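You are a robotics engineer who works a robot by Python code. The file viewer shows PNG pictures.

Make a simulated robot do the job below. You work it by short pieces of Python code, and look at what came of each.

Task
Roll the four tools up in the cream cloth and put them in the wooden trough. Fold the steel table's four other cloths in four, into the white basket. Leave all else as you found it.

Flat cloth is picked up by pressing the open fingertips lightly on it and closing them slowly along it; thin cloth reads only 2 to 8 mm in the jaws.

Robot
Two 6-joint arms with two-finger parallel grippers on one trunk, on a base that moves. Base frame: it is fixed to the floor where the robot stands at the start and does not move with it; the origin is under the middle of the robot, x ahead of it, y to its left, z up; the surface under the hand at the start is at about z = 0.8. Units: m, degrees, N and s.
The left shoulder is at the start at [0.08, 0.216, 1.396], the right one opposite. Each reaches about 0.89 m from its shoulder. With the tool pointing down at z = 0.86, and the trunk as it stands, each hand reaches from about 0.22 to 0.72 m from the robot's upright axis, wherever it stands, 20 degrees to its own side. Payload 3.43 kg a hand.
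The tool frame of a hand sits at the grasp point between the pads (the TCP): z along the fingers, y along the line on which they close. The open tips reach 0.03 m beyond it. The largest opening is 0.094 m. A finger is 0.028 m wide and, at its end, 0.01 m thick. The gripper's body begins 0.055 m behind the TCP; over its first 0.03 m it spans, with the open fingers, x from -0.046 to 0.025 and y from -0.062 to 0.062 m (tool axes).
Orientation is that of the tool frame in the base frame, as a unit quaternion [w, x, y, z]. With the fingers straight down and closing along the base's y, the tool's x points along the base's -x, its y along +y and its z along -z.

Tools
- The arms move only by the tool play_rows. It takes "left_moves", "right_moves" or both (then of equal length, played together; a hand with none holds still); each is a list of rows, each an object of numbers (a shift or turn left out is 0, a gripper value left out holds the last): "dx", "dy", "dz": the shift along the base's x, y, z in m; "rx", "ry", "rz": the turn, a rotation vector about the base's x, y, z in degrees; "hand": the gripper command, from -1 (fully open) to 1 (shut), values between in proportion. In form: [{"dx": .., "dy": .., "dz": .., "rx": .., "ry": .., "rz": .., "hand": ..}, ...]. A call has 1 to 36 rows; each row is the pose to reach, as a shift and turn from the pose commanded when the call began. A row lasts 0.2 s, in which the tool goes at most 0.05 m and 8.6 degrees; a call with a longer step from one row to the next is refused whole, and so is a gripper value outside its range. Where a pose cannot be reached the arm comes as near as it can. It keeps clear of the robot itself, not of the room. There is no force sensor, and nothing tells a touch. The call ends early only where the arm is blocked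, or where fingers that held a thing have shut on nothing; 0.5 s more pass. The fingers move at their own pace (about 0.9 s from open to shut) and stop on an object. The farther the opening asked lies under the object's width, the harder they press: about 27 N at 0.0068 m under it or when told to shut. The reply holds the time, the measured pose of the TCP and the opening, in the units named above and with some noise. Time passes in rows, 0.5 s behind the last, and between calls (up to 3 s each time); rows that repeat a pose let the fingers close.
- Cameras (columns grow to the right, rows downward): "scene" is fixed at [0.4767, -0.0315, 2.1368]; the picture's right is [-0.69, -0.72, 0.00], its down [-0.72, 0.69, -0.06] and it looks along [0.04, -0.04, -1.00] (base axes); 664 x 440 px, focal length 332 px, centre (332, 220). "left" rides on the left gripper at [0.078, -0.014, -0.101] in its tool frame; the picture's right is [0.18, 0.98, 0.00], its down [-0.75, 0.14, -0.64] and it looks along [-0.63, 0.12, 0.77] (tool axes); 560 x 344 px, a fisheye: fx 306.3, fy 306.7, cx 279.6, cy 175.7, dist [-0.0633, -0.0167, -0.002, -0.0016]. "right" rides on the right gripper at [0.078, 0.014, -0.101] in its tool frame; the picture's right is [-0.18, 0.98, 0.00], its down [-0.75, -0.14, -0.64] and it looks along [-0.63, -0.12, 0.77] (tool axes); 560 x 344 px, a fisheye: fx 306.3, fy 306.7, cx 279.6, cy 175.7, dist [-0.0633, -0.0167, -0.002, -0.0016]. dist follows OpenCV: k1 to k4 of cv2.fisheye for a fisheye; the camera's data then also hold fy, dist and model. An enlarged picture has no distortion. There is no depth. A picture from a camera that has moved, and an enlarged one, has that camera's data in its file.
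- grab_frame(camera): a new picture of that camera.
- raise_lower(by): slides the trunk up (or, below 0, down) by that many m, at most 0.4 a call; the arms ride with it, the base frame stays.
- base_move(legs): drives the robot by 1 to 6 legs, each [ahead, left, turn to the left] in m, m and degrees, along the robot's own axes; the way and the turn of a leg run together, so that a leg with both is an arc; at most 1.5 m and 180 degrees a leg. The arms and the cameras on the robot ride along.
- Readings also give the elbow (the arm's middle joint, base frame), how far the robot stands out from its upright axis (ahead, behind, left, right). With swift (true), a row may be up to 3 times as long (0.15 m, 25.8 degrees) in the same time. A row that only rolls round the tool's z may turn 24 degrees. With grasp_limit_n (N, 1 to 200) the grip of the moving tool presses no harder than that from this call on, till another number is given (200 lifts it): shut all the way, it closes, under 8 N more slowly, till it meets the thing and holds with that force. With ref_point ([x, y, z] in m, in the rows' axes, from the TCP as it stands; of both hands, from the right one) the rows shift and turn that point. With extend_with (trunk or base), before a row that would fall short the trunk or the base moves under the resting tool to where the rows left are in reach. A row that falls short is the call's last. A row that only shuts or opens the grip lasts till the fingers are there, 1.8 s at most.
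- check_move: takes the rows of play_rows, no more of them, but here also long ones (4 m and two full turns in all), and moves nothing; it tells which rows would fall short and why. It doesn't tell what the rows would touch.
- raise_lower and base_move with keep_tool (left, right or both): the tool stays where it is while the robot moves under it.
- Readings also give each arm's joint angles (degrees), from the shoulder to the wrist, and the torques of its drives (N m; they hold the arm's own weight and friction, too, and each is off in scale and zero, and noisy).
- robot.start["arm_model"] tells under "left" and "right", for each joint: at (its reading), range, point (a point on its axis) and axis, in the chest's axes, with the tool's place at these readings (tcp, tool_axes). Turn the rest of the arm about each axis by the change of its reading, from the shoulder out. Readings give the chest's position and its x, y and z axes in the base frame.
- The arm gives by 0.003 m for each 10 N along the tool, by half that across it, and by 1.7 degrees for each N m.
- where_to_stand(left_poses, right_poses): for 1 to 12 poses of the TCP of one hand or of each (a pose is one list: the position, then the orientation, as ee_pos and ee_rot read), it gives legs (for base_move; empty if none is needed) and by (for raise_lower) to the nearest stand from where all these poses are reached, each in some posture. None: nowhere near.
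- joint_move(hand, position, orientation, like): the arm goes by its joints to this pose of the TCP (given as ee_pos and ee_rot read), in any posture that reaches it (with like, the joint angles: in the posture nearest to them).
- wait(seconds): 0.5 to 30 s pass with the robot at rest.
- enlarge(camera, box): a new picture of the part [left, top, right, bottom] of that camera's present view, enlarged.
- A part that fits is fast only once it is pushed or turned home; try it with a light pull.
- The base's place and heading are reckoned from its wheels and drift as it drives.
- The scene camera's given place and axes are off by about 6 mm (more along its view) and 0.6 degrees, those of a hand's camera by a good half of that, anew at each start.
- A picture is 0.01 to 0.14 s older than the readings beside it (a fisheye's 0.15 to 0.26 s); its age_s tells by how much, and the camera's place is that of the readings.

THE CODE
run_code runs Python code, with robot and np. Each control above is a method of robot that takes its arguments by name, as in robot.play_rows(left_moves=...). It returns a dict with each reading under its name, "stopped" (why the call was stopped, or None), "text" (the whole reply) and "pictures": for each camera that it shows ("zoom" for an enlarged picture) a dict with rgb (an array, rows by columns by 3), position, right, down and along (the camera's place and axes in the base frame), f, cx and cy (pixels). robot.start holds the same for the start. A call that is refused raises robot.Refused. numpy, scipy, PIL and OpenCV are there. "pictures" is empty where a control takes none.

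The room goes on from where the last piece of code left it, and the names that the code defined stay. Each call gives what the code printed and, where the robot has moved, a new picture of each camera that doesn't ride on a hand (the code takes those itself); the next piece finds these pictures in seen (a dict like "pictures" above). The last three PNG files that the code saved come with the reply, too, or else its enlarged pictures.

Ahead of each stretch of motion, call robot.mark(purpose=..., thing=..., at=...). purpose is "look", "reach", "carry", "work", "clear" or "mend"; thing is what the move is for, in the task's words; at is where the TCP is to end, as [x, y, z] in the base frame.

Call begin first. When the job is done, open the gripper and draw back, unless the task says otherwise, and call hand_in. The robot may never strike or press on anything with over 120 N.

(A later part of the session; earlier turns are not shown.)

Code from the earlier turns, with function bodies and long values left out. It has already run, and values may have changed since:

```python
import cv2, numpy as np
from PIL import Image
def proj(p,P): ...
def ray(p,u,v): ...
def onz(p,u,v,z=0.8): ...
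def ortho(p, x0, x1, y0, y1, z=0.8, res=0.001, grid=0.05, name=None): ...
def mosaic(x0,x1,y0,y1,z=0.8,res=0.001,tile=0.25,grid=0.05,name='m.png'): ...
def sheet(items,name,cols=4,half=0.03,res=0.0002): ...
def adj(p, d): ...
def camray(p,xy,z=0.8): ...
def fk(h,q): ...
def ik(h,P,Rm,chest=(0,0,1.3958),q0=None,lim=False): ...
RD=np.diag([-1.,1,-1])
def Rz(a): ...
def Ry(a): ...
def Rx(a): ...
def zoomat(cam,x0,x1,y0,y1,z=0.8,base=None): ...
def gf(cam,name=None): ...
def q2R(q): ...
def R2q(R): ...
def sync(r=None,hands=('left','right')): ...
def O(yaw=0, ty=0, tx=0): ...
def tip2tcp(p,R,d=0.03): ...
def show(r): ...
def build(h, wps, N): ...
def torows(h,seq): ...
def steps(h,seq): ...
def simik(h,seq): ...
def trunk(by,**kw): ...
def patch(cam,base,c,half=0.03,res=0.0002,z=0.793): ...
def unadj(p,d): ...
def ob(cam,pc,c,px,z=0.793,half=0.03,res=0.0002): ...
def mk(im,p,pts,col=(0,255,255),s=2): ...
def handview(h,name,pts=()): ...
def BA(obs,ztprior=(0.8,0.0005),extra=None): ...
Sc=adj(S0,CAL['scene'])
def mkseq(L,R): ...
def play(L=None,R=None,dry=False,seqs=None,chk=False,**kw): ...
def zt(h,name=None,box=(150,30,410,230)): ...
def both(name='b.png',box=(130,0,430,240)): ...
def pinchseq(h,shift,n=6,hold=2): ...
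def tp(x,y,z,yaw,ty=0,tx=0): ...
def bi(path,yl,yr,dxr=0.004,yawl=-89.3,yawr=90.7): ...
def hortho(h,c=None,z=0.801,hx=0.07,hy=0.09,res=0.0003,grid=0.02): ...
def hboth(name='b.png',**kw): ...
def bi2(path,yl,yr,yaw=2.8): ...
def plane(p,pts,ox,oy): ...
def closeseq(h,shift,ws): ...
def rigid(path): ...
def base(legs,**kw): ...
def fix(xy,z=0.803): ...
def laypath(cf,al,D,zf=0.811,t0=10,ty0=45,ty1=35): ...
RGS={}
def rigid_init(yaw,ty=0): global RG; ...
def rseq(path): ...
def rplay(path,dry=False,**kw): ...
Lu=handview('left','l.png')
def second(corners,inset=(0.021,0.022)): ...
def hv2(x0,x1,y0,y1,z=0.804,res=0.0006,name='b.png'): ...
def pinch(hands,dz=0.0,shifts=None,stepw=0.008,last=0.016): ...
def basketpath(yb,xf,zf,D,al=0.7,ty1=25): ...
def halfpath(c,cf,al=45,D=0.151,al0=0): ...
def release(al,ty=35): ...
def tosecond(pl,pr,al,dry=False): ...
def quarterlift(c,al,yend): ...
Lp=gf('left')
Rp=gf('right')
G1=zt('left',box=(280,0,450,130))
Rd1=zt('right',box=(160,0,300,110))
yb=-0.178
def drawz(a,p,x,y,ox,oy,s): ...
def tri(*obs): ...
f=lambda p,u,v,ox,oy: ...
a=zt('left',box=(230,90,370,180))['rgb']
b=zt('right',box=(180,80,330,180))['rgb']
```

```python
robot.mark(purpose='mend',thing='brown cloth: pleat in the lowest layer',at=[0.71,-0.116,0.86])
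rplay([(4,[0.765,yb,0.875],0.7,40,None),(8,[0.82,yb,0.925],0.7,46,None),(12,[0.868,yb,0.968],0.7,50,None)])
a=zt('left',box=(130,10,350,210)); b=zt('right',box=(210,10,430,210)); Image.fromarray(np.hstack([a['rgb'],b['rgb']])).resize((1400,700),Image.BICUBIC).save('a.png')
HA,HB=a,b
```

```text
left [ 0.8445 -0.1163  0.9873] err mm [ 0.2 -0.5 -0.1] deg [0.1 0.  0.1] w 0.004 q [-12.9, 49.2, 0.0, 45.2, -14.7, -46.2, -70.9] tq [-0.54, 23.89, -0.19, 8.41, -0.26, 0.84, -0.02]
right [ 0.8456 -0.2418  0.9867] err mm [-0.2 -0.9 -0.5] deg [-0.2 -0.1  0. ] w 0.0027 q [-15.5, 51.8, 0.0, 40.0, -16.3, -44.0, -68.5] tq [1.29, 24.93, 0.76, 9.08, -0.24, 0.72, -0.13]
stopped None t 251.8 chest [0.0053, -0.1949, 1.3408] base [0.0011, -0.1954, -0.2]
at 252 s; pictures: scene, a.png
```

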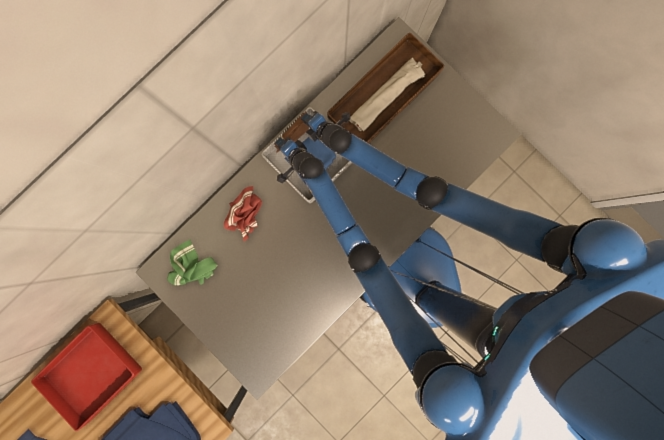

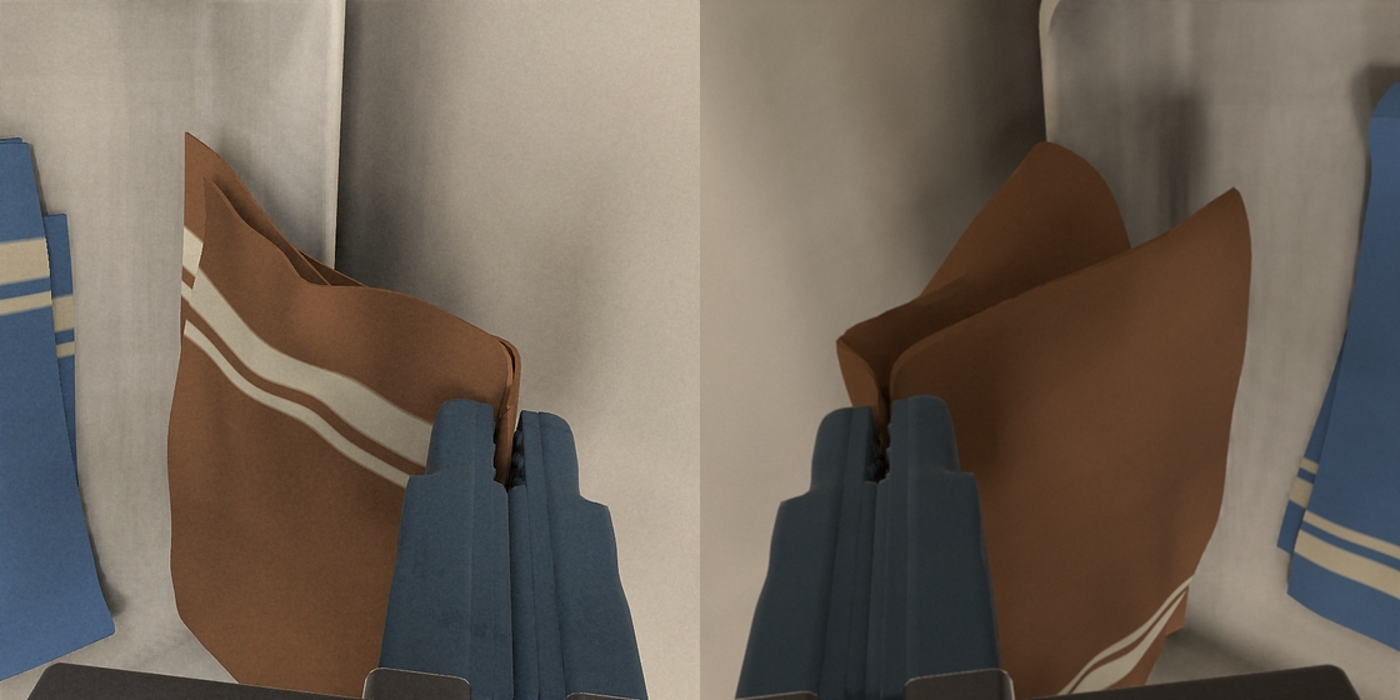

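```python
g=lambda p,u,v:(p,u/1.25,v/1.25)
print('inner left',tri(g(HA,186,132),g(HB,484,627)),'\nouter',tri(g(HA,204,179),g(HB,468,640)),'\nright',tri(g(HA,180,615),g(HB,536,188)))
print('blue',tri(g(HA,66,214),g(HB,578,549)),tri(g(HA,24,142),g(HB,588,592)),tri(g(HA,115,633),g(HB,690,85)))
```

```text
inner left (array([ 0.8795, -0.0861,  0.8437]), [0.0012, 0.0012]) 
outer (array([ 0.8755, -0.093 ,  0.8586]), [0.0002, 0.0002]) 
right (array([ 0.8712, -0.2536,  0.8424]), [0.0025, 0.0025])
blue (array([ 0.8617, -0.1151,  0.8114]), [0.0006, 0.0006]) (array([ 0.8543, -0.0967,  0.8113]), [0.0, 0.0]) (array([ 0.8523, -0.2709,  0.8183]), [0.0015, 0.0015])
at 252 s; pictures: none, as the robot has not moved
```

```python
robot.mark(purpose='carry',thing='brown cloth, folded in four, into the white basket',at=[0.71,-0.116,0.86])
yb=-0.181
rplay([(3,[0.851,yb,0.946],0.7,49,None),(7,[0.815,yb,0.923],0.7,47,None),(11,[0.78,yb,0.894],0.7,43,None),(15,[0.751,yb,0.862],0.7,39,None),(19,[0.728,yb,0.835],0.7,36,None)])
a=zt('left',box=(230,90,370,180))['rgb']; b=zt('right',box=(180,80,330,180))['rgb']; Image.fromarray(np.hstack([a,b])).resize((1400,700),Image.BICUBIC).save('a.png')
mosaic(0.68,0.9,-0.31,-0.07,z=0.82,res=0.0003,tile=0.12,grid=0.02,name='m.png');
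```

```text
left [ 0.7097 -0.1195  0.8592] err mm [-0.  -0.8 -0.2] deg [ 0.1 -0.1 -0.1] w 0.004 q [-15.6, 28.2, 0.0, 66.1, -11.1, -59.7, -71.1] tq [-0.81, 19.2, -0.06, 7.64, -0.18, 0.5, 0.0]
right [ 0.7105 -0.2447  0.8587] err mm [-0.6 -0.9 -0.5] deg [ 0.1  0.1 -0.1] w 0.0027 q [-18.1, 29.9, 0.0, 63.2, -11.6, -59.1, -69.7] tq [0.76, 18.95, 1.05, 8.93, -0.26, 0.53, -0.12]
stopped None t 256.5 chest [0.0053, -0.195, 1.3408] base [0.0012, -0.1954, -0.2]
at 257 s; pictures: scene, a.png, m.png
```

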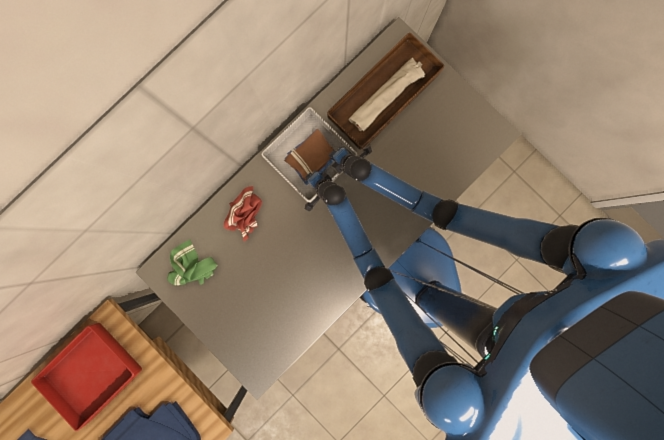

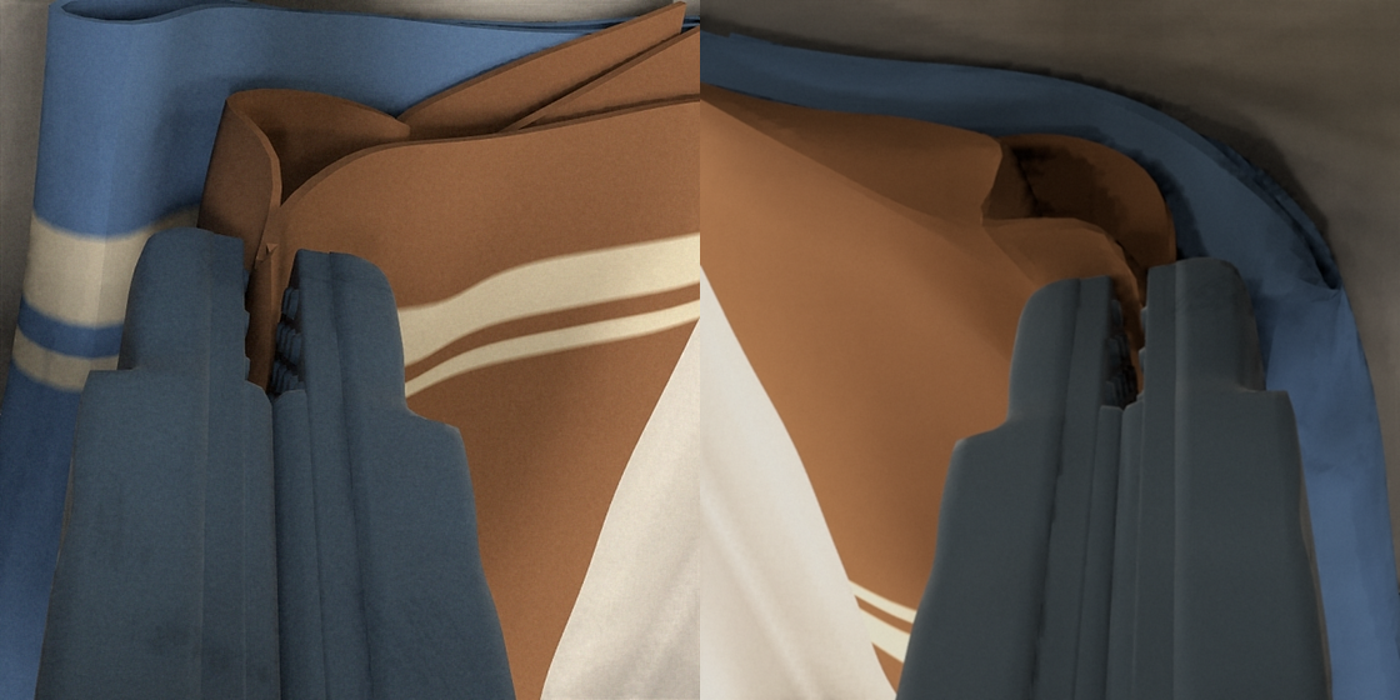

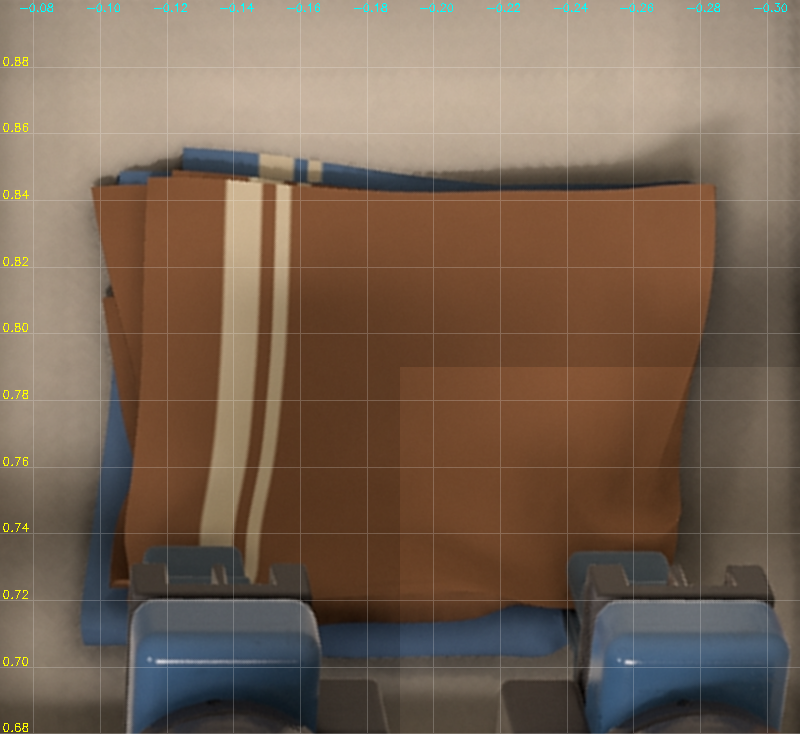

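```python
robot.mark(purpose='clear',thing='brown cloth in the basket',at=[0.56,-0.10,0.93])
cf=RGS['s'][:3].copy()
rplay([(1,cf+[0,0,0.001],0.7,36,0.015),(2,cf+[0,0,0.003],0.7,35,0.015),(5,cf+[-0.018,0,0.024],0.7,32,0.018),(9,cf+[-0.035,0,0.07],0.7,32,0.025),(15,[0.60,-0.185,0.915],0,32,0.035,0.06)])
mosaic(0.68,0.9,-0.31,-0.07,z=0.825,res=0.0003,tile=0.12,grid=0.02,name='m.png');
both('a.png',box=(150,0,470,200))
```

```text
left [ 0.5834 -0.0931  0.9409] err mm [-0.8 -0.6  0.3] deg [ 0.2  0.1 -0.1] w 0.0331 q [-16.3, 11.8, 0.0, 107.2, -8.7, -88.2, -75.9] tq [-0.37, 13.93, -0.14, 7.03, -0.21, 0.69, -0.04]
right [ 0.584  -0.2779  0.9402] err mm [-0.1 -0.3 -0.2] deg [-0.3 -0.1  0.4] w 0.0347 q [-18.8, 12.7, 0.0, 105.8, -9.7, -88.0, -73.9] tq [1.47, 13.2, 1.02, 8.71, -0.26, 0.48, 0.03]
stopped None t 260.0 chest [0.0053, -0.1948, 1.3408] base [0.0012, -0.1954, -0.2]
at 260 s; pictures: scene, m.png, a.png
```

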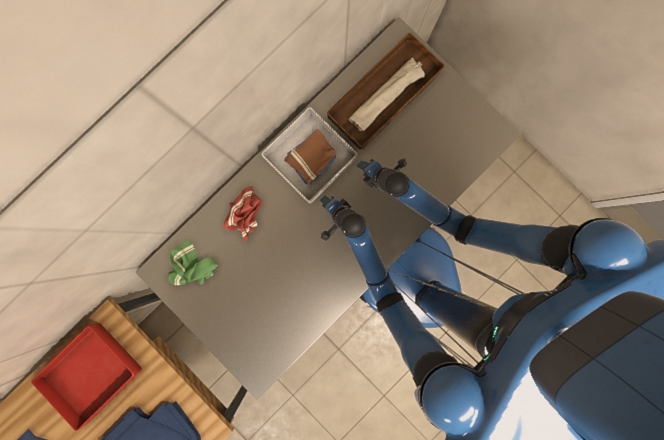

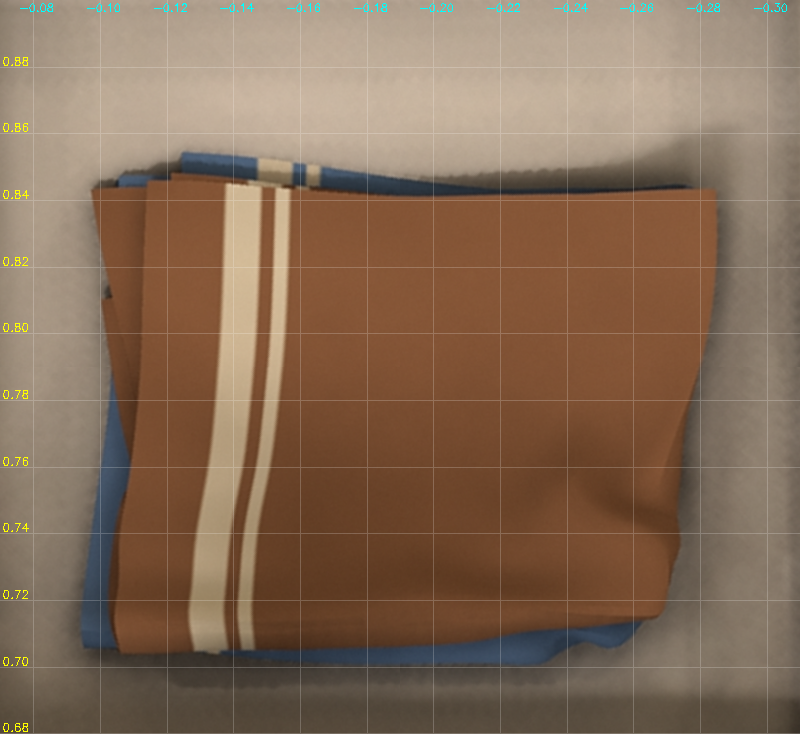

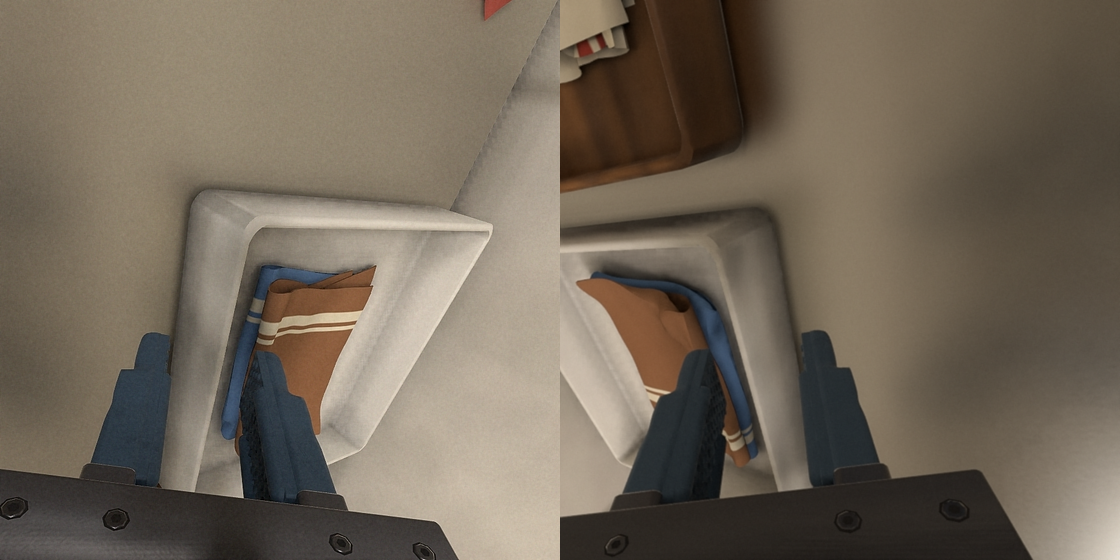

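```python
print('right leg foot',onz(Lu,65/2,197/2,0.0))
for z in (0.15,0.25):
    print(z,[np.round(onz(Lu,u/2,v/2,z)[:2]-[0,-0.5796],3) for u,v in ((165,10),(120,80),(60,165),(0,232))])
def sray(x,y,z=0.815): d=np.array([x,y,z])-Sc['position']; return (Sc['position']+[-0.004,0.003,0],d/np.linalg.norm(d))
k=560/800
print('R3',tri(sray(0.719,0.2405),(Rd1,(1267-800)*k,226*k)))
print('R2',tri(sray(0.774,0.235),(Rd1,(1205-800)*k,201*k)))
print('R fold',tri(sray(0.815,0.259),(Rd1,(1100-800)*k,305*k)))
print('G1',tri(sray(0.875,0.3885),(G1,321*k,359*k)))
print('G3',tri(sray(0.7145,0.479),(G1,153*k,46*k)))
print('G4',tri(sray(0.712,0.446),(G1,111*k,171*k)))
a=cv2.resize(Lp['rgb'][0:130,270:420],None,fx=6,fy=6,interpolation=cv2.INTER_CUBIC); b=cv2.resize(Rp['rgb'][0:130,140:290],None,fx=6,fy=6,interpolation=cv2.INTER_CUBIC)
Image.fromarray(np.hstack([a,b])).save('a.png')
handview('left','l.png');
```

```text
right leg foot [ 0.2904 -0.8221  0.    ]
0.15 [array([0.239, 0.086]), array([ 0.251, -0.012]), array([ 0.24 , -0.145]), array([ 0.19 , -0.275])]
0.25 [array([0.233, 0.095]), array([0.243, 0.009]), array([ 0.234, -0.106]), array([ 0.191, -0.219])]
R3 (array([0.7124, 0.2424, 0.8294]), [0.0019, 0.0019])
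R2 (array([0.7732, 0.2423, 0.8013]), [0.0016, 0.0016])
R fold (array([0.8093, 0.2626, 0.8216]), [0.002, 0.002])
G1 (array([0.8747, 0.3959, 0.8046]), [0.0011, 0.0011])
G3 (array([0.7125, 0.4865, 0.8051]), [0.0007, 0.0007])
G4 (array([0.7106, 0.4543, 0.8009]), [0.0002, 0.0002])
at 260 s; pictures: a.png, l.png
```

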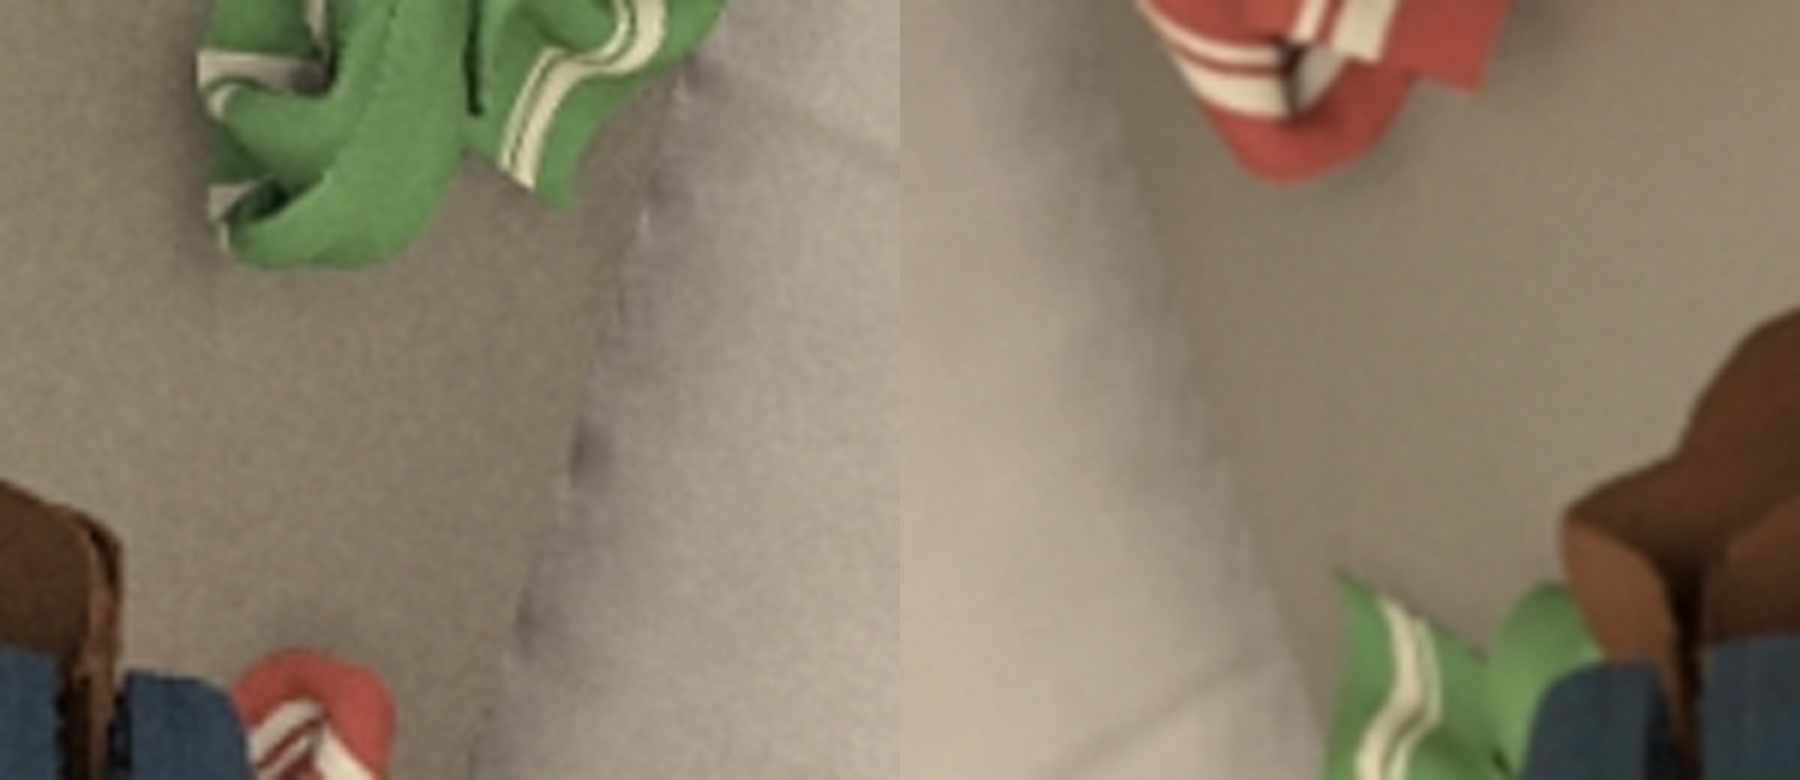

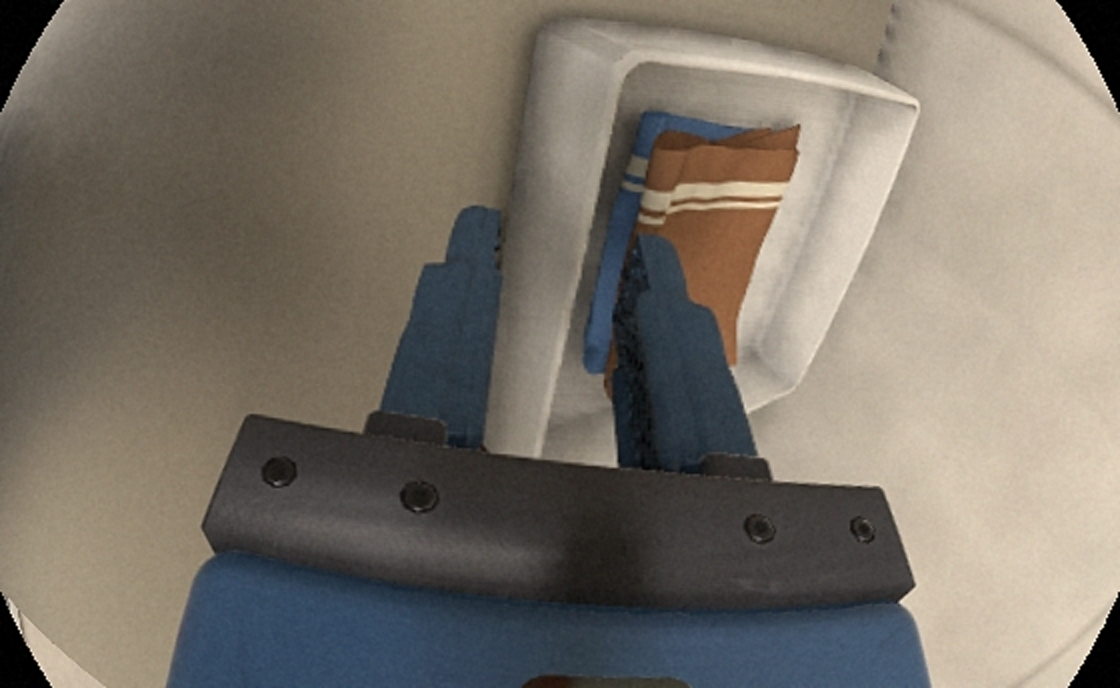

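```python
robot.mark(purpose='reach',thing='red cloth',at=[0.72,0.23,0.85])
base([[0.04,0.36,0]])
LW=[(14,*tp(0.675,0.26,0.895,0,18),0.04)]
RW=[(14,*tp(0.675,0.085,0.895,0,18),0.04)]
play(LW,RW,dry=True); play(LW,RW)
Lr=gf('left'); Rr=gf('right')
a=cv2.resize(Lr['rgb'][0:260,60:460],None,fx=2.2,fy=2.2,interpolation=cv2.INTER_CUBIC); b=cv2.resize(Rr['rgb'][0:260,100:500],None,fx=2.2,fy=2.2,interpolation=cv2.INTER_CUBIC)
Image.fromarray(np.hstack([a,b])).save('a.png')
```

```text
left [0.6234 0.2701 0.9407] err mm [0. 0. 0.] deg [0. 0. 0.] w 0.0331 q [-16.3, 11.9, 0.0, 107.1, -8.7, -88.1, -75.9] tq [-0.65, 13.65, -0.35, 7.35, -0.15, 0.57, -0.01]
right [0.6236 0.0851 0.9402] err mm [0. 0. 0.] deg [0. 0. 0.] w 0.0347 q [-18.8, 12.7, 0.0, 105.8, -9.7, -88.1, -73.9] tq [1.48, 13.55, 0.8, 7.31, -0.23, 0.5, -0.09]
stopped None t 263.0 chest [0.0448, 0.1679, 1.3408] base [0.046, 0.1656, -0.1]
left n 17 step 0.004 8.3 ikerr 0.00 qmin [-17.  12.   0.  88. -10. -96. -75.] qmax [-14.  25.   0. 107.  -4. -88.  13.]
right n 17 step 0.004 8.3 ikerr 0.00 qmin [-19.  13.   0.  87. -11. -95. -73.] qmax [-16.  25.   0. 105.  -5. -88.  14.]
left [0.666  0.2597 0.9234] err mm [ 0.3 -0.3 -0.1] deg [-0.1 -0.1 -0.1] w 0.0391 q [-14.4, 25.0, 0.0, 88.2, -4.4, -95.5, 13.2] tq [-0.75, 17.17, -0.36, 7.56, -0.16, 0.33, -0.05]
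right [0.6655 0.0843 0.9234] err mm [-0.2 -0.7 -0.1] deg [-0.1  0.1  0.1] w 0.0406 q [-15.6, 25.4, 0.0, 87.4, -4.8, -95.6, 14.3] tq [1.08, 16.97, 0.88, 8.78, -0.09, 0.28, -0.08]
stopped None t 266.7 chest [0.0448, 0.1673, 1.3408] base [0.0459, 0.1654, -0.1]
at 267 s; pictures: scene, a.png
```

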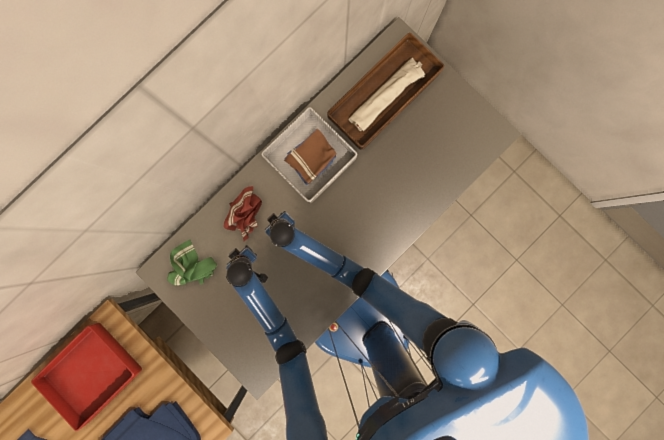

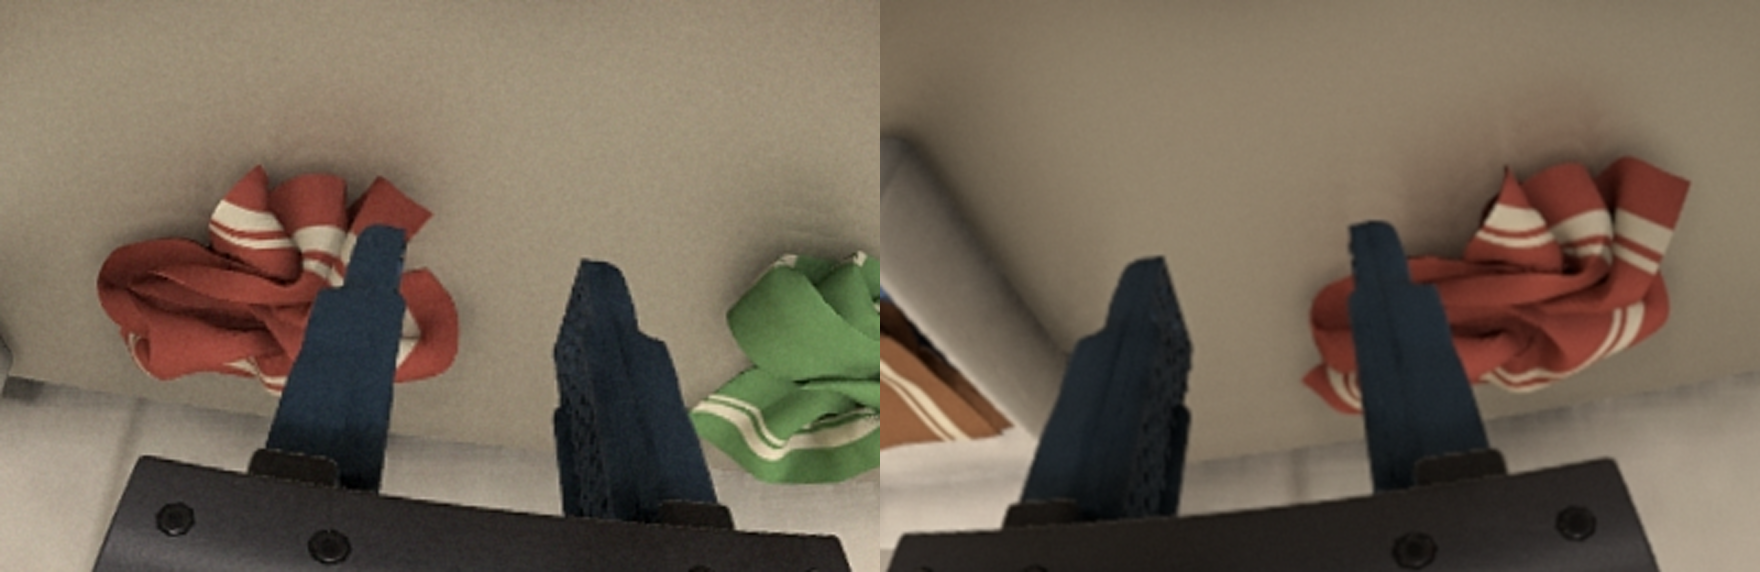

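```python
ZA=zt('left',box=(100,50,280,200)); ZB=zt('right',box=(285,50,475,200))
def stereo(ps,name='a.png',s=1.5,flip=True):
    ims=[]
    for p in ps:
        im=cv2.resize(p['rgb'],None,fx=s,fy=s,interpolation=cv2.INTER_CUBIC)
        im=np.clip(im*1.25,0,255).astype(np.uint8)
        if flip: im=np.ascontiguousarray(im[::-1,::-1])
        ims.append(im)
    Image.fromarray(np.hstack(ims)).save(name)
def sp(p,u,v,k=0,s=1.5):
    W=p['rgb'].shape[1]; H=p['rgb'].shape[0]
    return (p,W-(u-k*W*s)/s,H-v/s)
stereo([ZA,ZB])
```

```text
at 267 s; pictures: a.png
```

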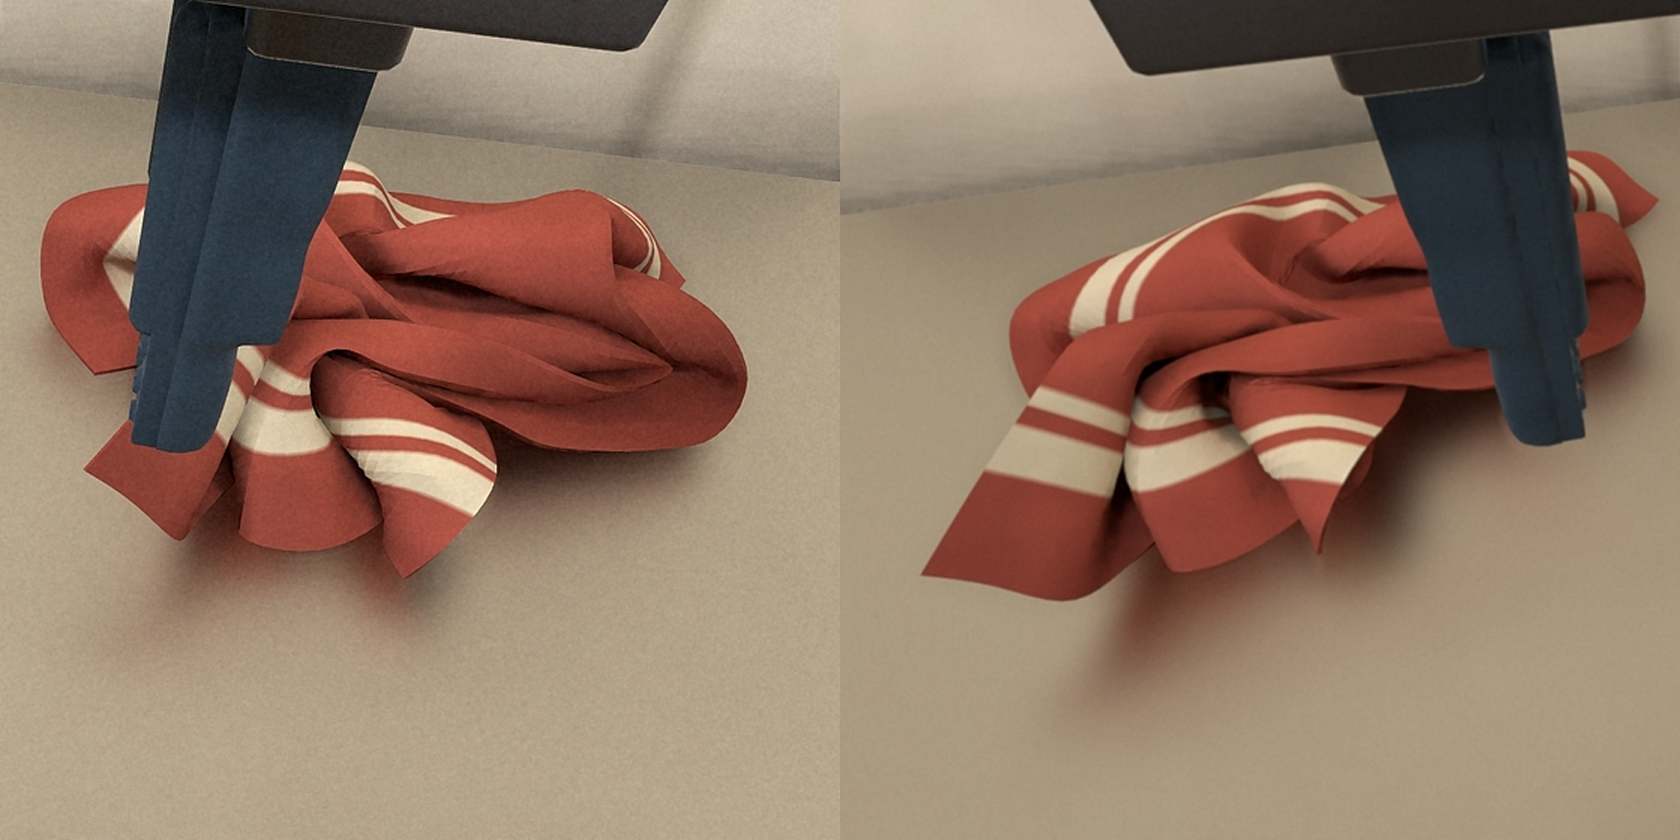

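```python
pts={'R3':((84,469),(921,575)),'R3fold':((180,540),(1075,600)),'R4':((406,578),(1319,554)),'R4side1':((475,517),(1341,485)),'R4side2':((497,474),(1372,437)),
     'R4in':((375,486),(1281,480)),'mid_l':((240,538),(1172,570)),'R1':((686,280),(1659,200)),'R3stripe_r':((222,437),(1113,497))}
for n,(a,b) in pts.items(): print(n,tri(sp(ZA,*a),sp(ZB,*b,k=1)))
def sray(x,y,z=0.815,off=(0,0,0)): d=np.array([x,y,z])-Sc['position']; return (Sc['position']+off,d/np.linalg.norm(d))
for n,xy in (('R3',(0.719,0.2405)),('R4',(0.7235,0.163)),('R1',(0.856,0.061))):
    P=tri(sp(ZA,*pts[n][0]),sp(ZB,*pts[n][1],k=1))[0]; c,d=sray(*xy); print(n,'robot minus scene',P-(c+d*(P[2]-c[2])/d[2]))
```

```text
R3 (array([0.7177, 0.2471, 0.829 ]), [0.0001, 0.0001])
R3fold (array([0.7208, 0.2247, 0.8095]), [0.0, 0.0])
R4 (array([0.7285, 0.1743, 0.8014]), [0.0001, 0.0001])
R4side1 (array([0.7307, 0.1647, 0.821 ]), [0.0001, 0.0001])
R4side2 (array([0.7428, 0.1584, 0.8228]), [0.0002, 0.0002])
R4in (array([0.7425, 0.1823, 0.8137]), [0.0003, 0.0003])
mid_l (array([0.7331, 0.2101, 0.7996]), [0.0001, 0.0001])
R1 (array([0.864 , 0.0716, 0.8016]), [0.0002, 0.0002])
R3stripe_r (array([0.7395, 0.2179, 0.8219]), [0.0009, 0.0009])
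R3 robot minus scene [0.0012 0.0094 0.    ]
R4 robot minus scene [0.0025 0.0094 0.    ]
R1 robot minus scene [ 0.0041  0.0097 -0.    ]
at 267 s; pictures: none, as the robot has not moved
```

```python
def OT(yaw,ty=0,tx=0):
    # tilt in the yawed frame: ty about the closing axis, tx sideways
    return Rz(yaw)@Rx(tx)@Ry(-ty)@RD
def tq(x,y,z,R): return tip2tcp([x,y,z],R),R
Rg=OT(-35,12)
robot.mark(purpose='reach',thing='red cloth: a corner',at=list(tq(0.723,0.2337,0.812,Rg)[0]))
LW=[(7,*tq(0.716,0.238,0.852,Rg),0.037),(12,*tq(0.723,0.2337,0.812,Rg),None)]
play(LW,dry=True); play(LW)
ZA=zt('left',box=(180,40,380,220)); ZB=zt('right',box=(335,40,475,160)); stereo([ZA,ZB])
```

```text
left n 12 step 0.012 7.6 ikerr 0.00 qmin [-14.  25.   0.  52.  -4. -95. -23.] qmax [-12.  38.   0.  87.   5. -79.  11.]
left [0.7177 0.2366 0.8416] err mm [-0.2 -0.7  0.3] deg [ 0.1 -0.1  0.1] w 0.0362 q [-12.4, 38.2, 0.0, 51.9, 4.4, -78.9, -22.9] tq [-0.5, 21.64, 0.03, 7.22, 0.11, 0.25, -0.03]
right [0.6655 0.0843 0.9234] err mm [-0.2 -0.7 -0.1] deg [-0.1  0.1  0.1] w 0.0406 q [-15.6, 25.4, 0.0, 87.5, -4.8, -95.6, 14.2] tq [0.95, 16.95, 0.71, 8.04, -0.04, 0.29, -0.01]
stopped None t 269.6 chest [0.0449, 0.1674, 1.3408] base [0.0459, 0.1654, -0.1]
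at 270 s; pictures: scene, a.png
```

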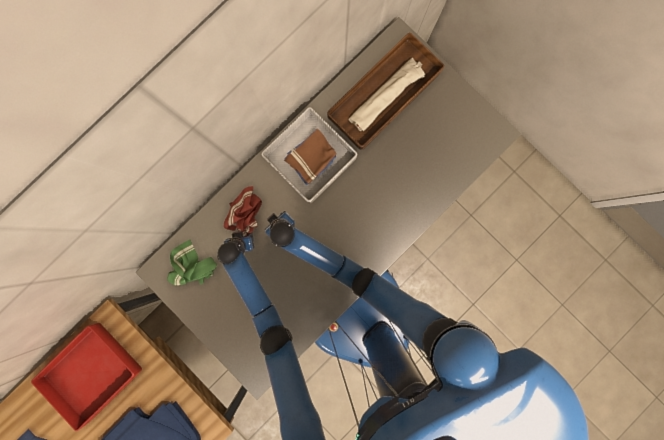

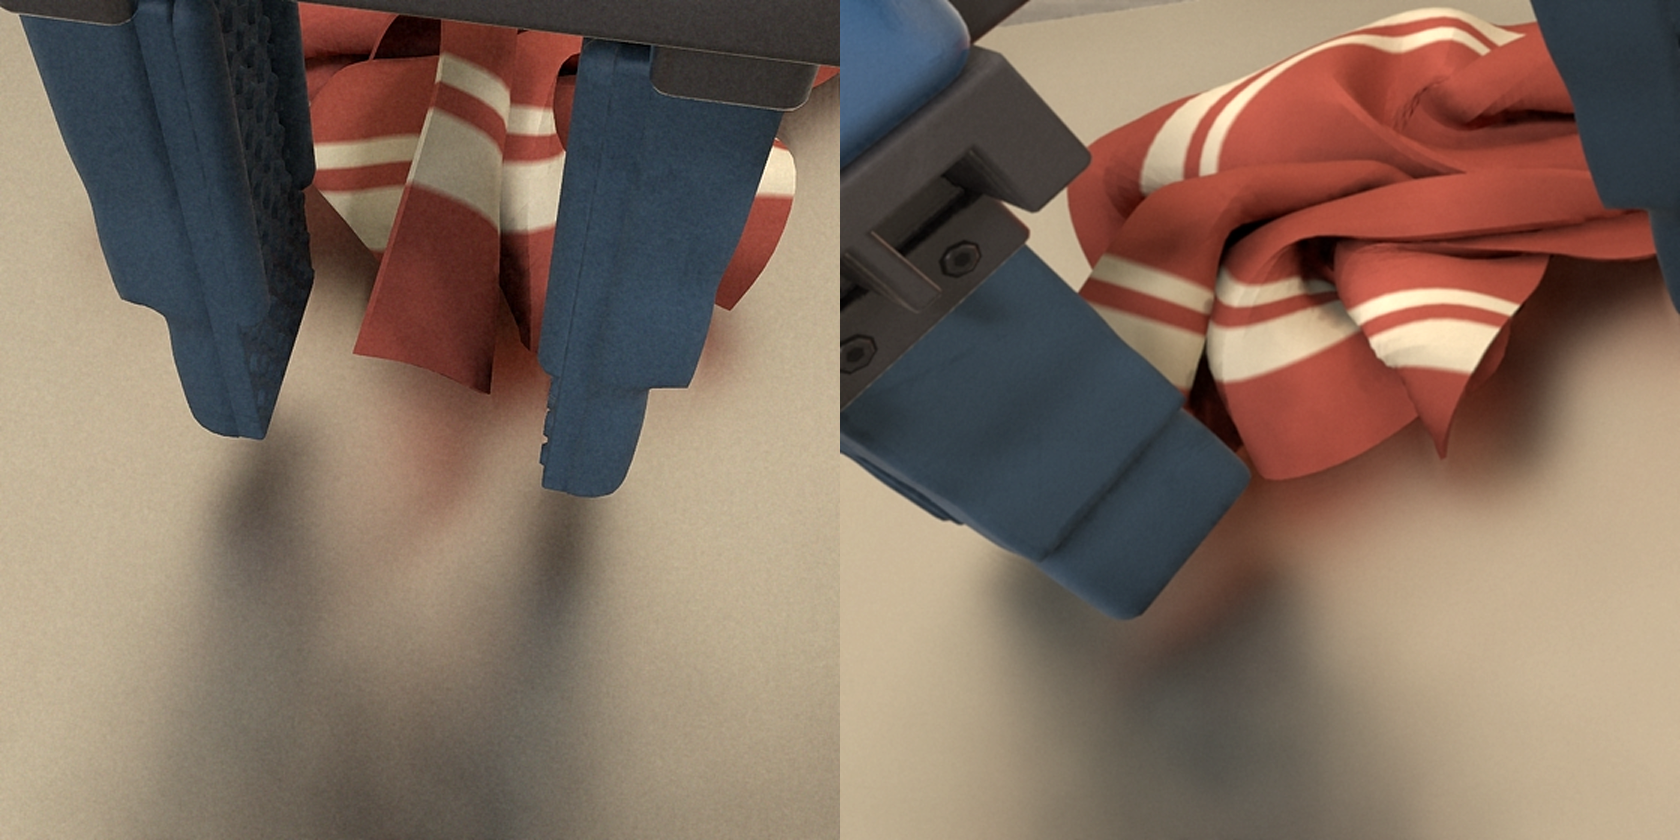

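```python
play([(1,None,None,0.0)])
robot.mark(purpose='work',thing='red cloth: spread it by two corners',at=[0.685,0.315,0.89])
LW=[(10,*tq(0.69,0.315,0.86,OT(0,14)),None)]
play(LW)
ZA=zt('left',box=(60,30,360,220)); ZB=zt('right',box=(320,20,540,200)); stereo([ZA,ZB])
mosaic(0.64,0.92,0.02,0.36,z=0.815,res=0.0004,tile=0.18,grid=0.02,name='m.png');
```

```text
left [0.718  0.2366 0.8418] err mm [ 0.1 -0.7  0.5] deg [0.3 0.  0.2] w 0.005 q [-12.4, 38.3, 0.0, 51.8, 4.4, -79.0, -22.9] tq [-0.59, 21.08, -0.17, 7.16, 0.07, 0.07, -0.03]
right [0.6655 0.0843 0.9233] err mm [-0.2 -0.7 -0.2] deg [-0.1  0.1  0.1] w 0.0406 q [-15.6, 25.4, 0.0, 87.5, -4.8, -95.6, 14.2] tq [0.96, 16.96, 0.89, 8.53, -0.07, 0.24, -0.04]
stopped None t 270.7 chest [0.0449, 0.1674, 1.3408] base [0.0459, 0.1654, -0.1]
left [0.683  0.3145 0.8891] err mm [ 0.3 -0.5 -0. ] deg [ 0.4 -0.  -0.1] w 0.0053 q [-7.7, 27.1, 0.0, 79.2, -2.1, -92.4, 7.4] tq [-0.65, 18.0, -0.17, 6.9, -0.04, 0.28, -0.09]
right [0.6656 0.0843 0.9233] err mm [-0.1 -0.7 -0.2] deg [-0.1  0.1  0.1] w 0.0406 q [-15.6, 25.4, 0.0, 87.5, -4.8, -95.6, 14.2] tq [1.18, 17.53, 0.68, 7.64, -0.11, 0.36, -0.12]
stopped None t 273.4 chest [0.045, 0.1674, 1.3408] base [0.0459, 0.1654, -0.1]
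at 276 s; pictures: scene, a.png, m.png
```

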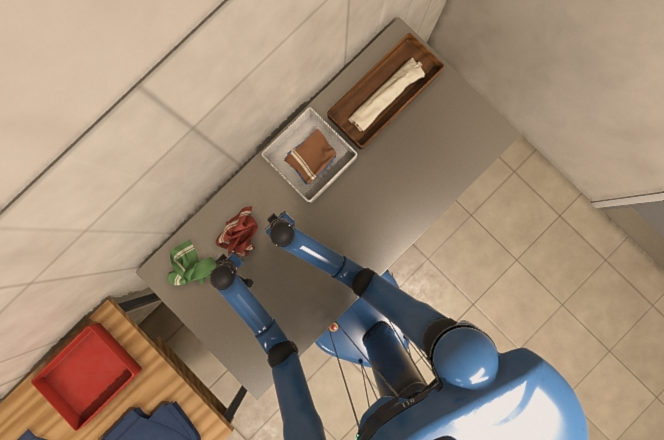

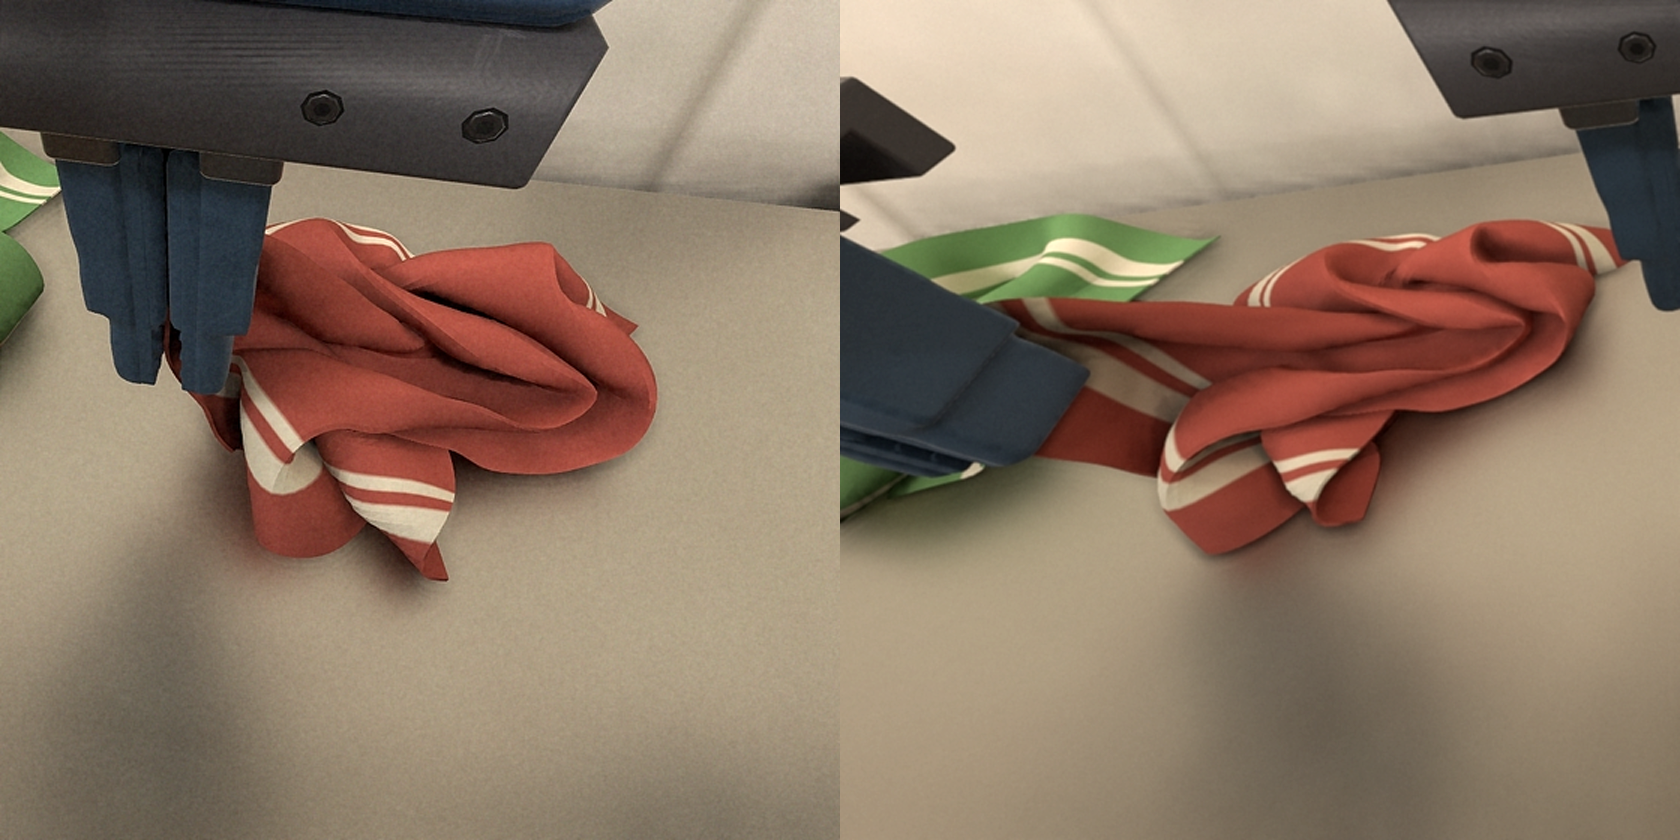

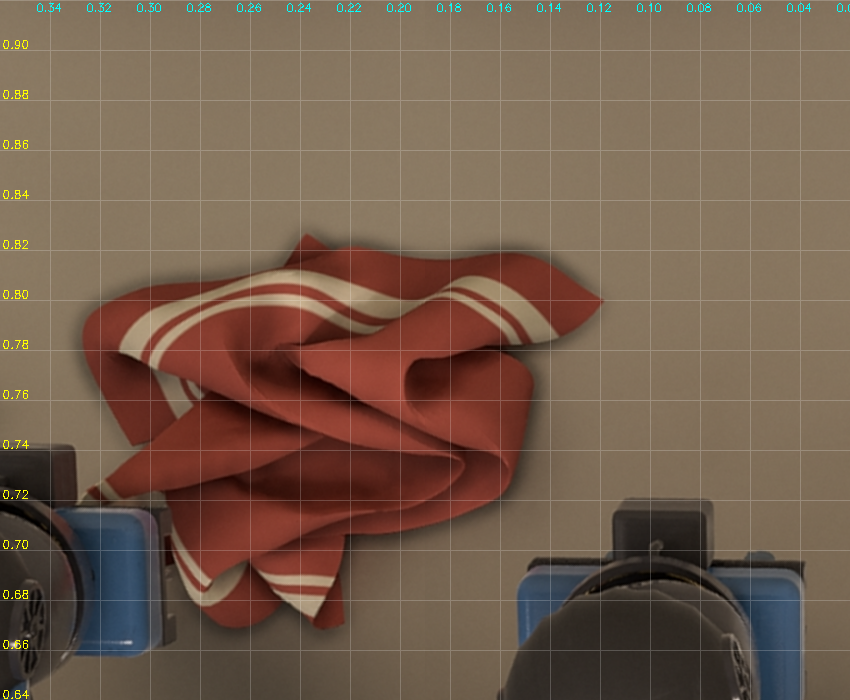

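```python
robot.mark(purpose='work',thing='red cloth: lift by one corner so it falls open',at=[0.612,0.25,1.23])
LW=[(6,*tq(0.70,0.27,0.99,OT(0,38)),None),(16,*tq(0.64,0.25,1.22,OT(0,66)),None),(18,None,None,None)]
RW=[(16,*tq(0.49,0.14,1.0,OT(28,52)),0.05)]
play(LW,RW,dry=True,chk=True)
```

```text
left n 18 step 0.031 5.3 ikerr 0.00 qmin [-24.  21.   0.  81. -22. -96.   8.] qmax [ -8.  26.   0. 135.  -2. -89.  12.]
right n 18 step 0.021 4.1 ikerr 0.00 qmin [-27. -13.   0.  88.  -5. -95.  -1.] qmax [-16.  25.   0. 141.   1. -76.  14.]
every row is in reach
at 276 s; pictures: scene
```

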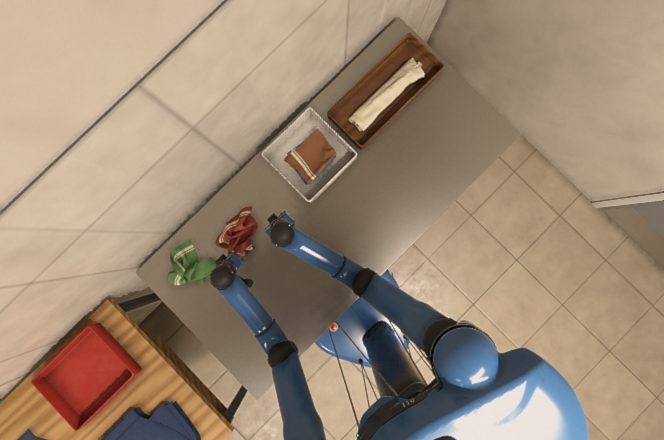

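```python
play(LW,RW)
Rr=gf('right'); Image.fromarray(cv2.resize(Rr['rgb'][::-1,::-1],None,fx=2,fy=2,interpolation=cv2.INTER_CUBIC)).save('r.png')
ZS=zoomat('scene',0.52,0.78,0.12,0.4,1.0); Image.fromarray(cv2.resize(ZS['rgb'],None,fx=1.5,fy=1.5,interpolation=cv2.INTER_CUBIC)).save('m.png')
```

```text
left [0.6124 0.2501 1.2317] err mm [-0.2  0.1 -0.5] deg [-0.  -0.  -0.2] w 0.0053 q [-23.8, 25.1, 0.0, 135.4, -21.7, -96.0, 7.8] tq [-0.41, 14.48, -0.29, 4.67, -0.14, 1.11, -0.03]
right [0.4695 0.1284 1.0186] err mm [ 0.4 -0.5  0.1] deg [-0.2  0.1 -0.1] w 0.0496 q [-26.8, -13.2, 0.0, 141.1, 0.7, -76.1, -1.0] tq [1.14, 4.56, 1.13, 7.51, 0.02, 0.81, -0.01]
stopped None t 283.9 chest [0.0448, 0.1674, 1.3408] base [0.0459, 0.1654, -0.1]
at 285 s; pictures: scene, r.png, m.png
```

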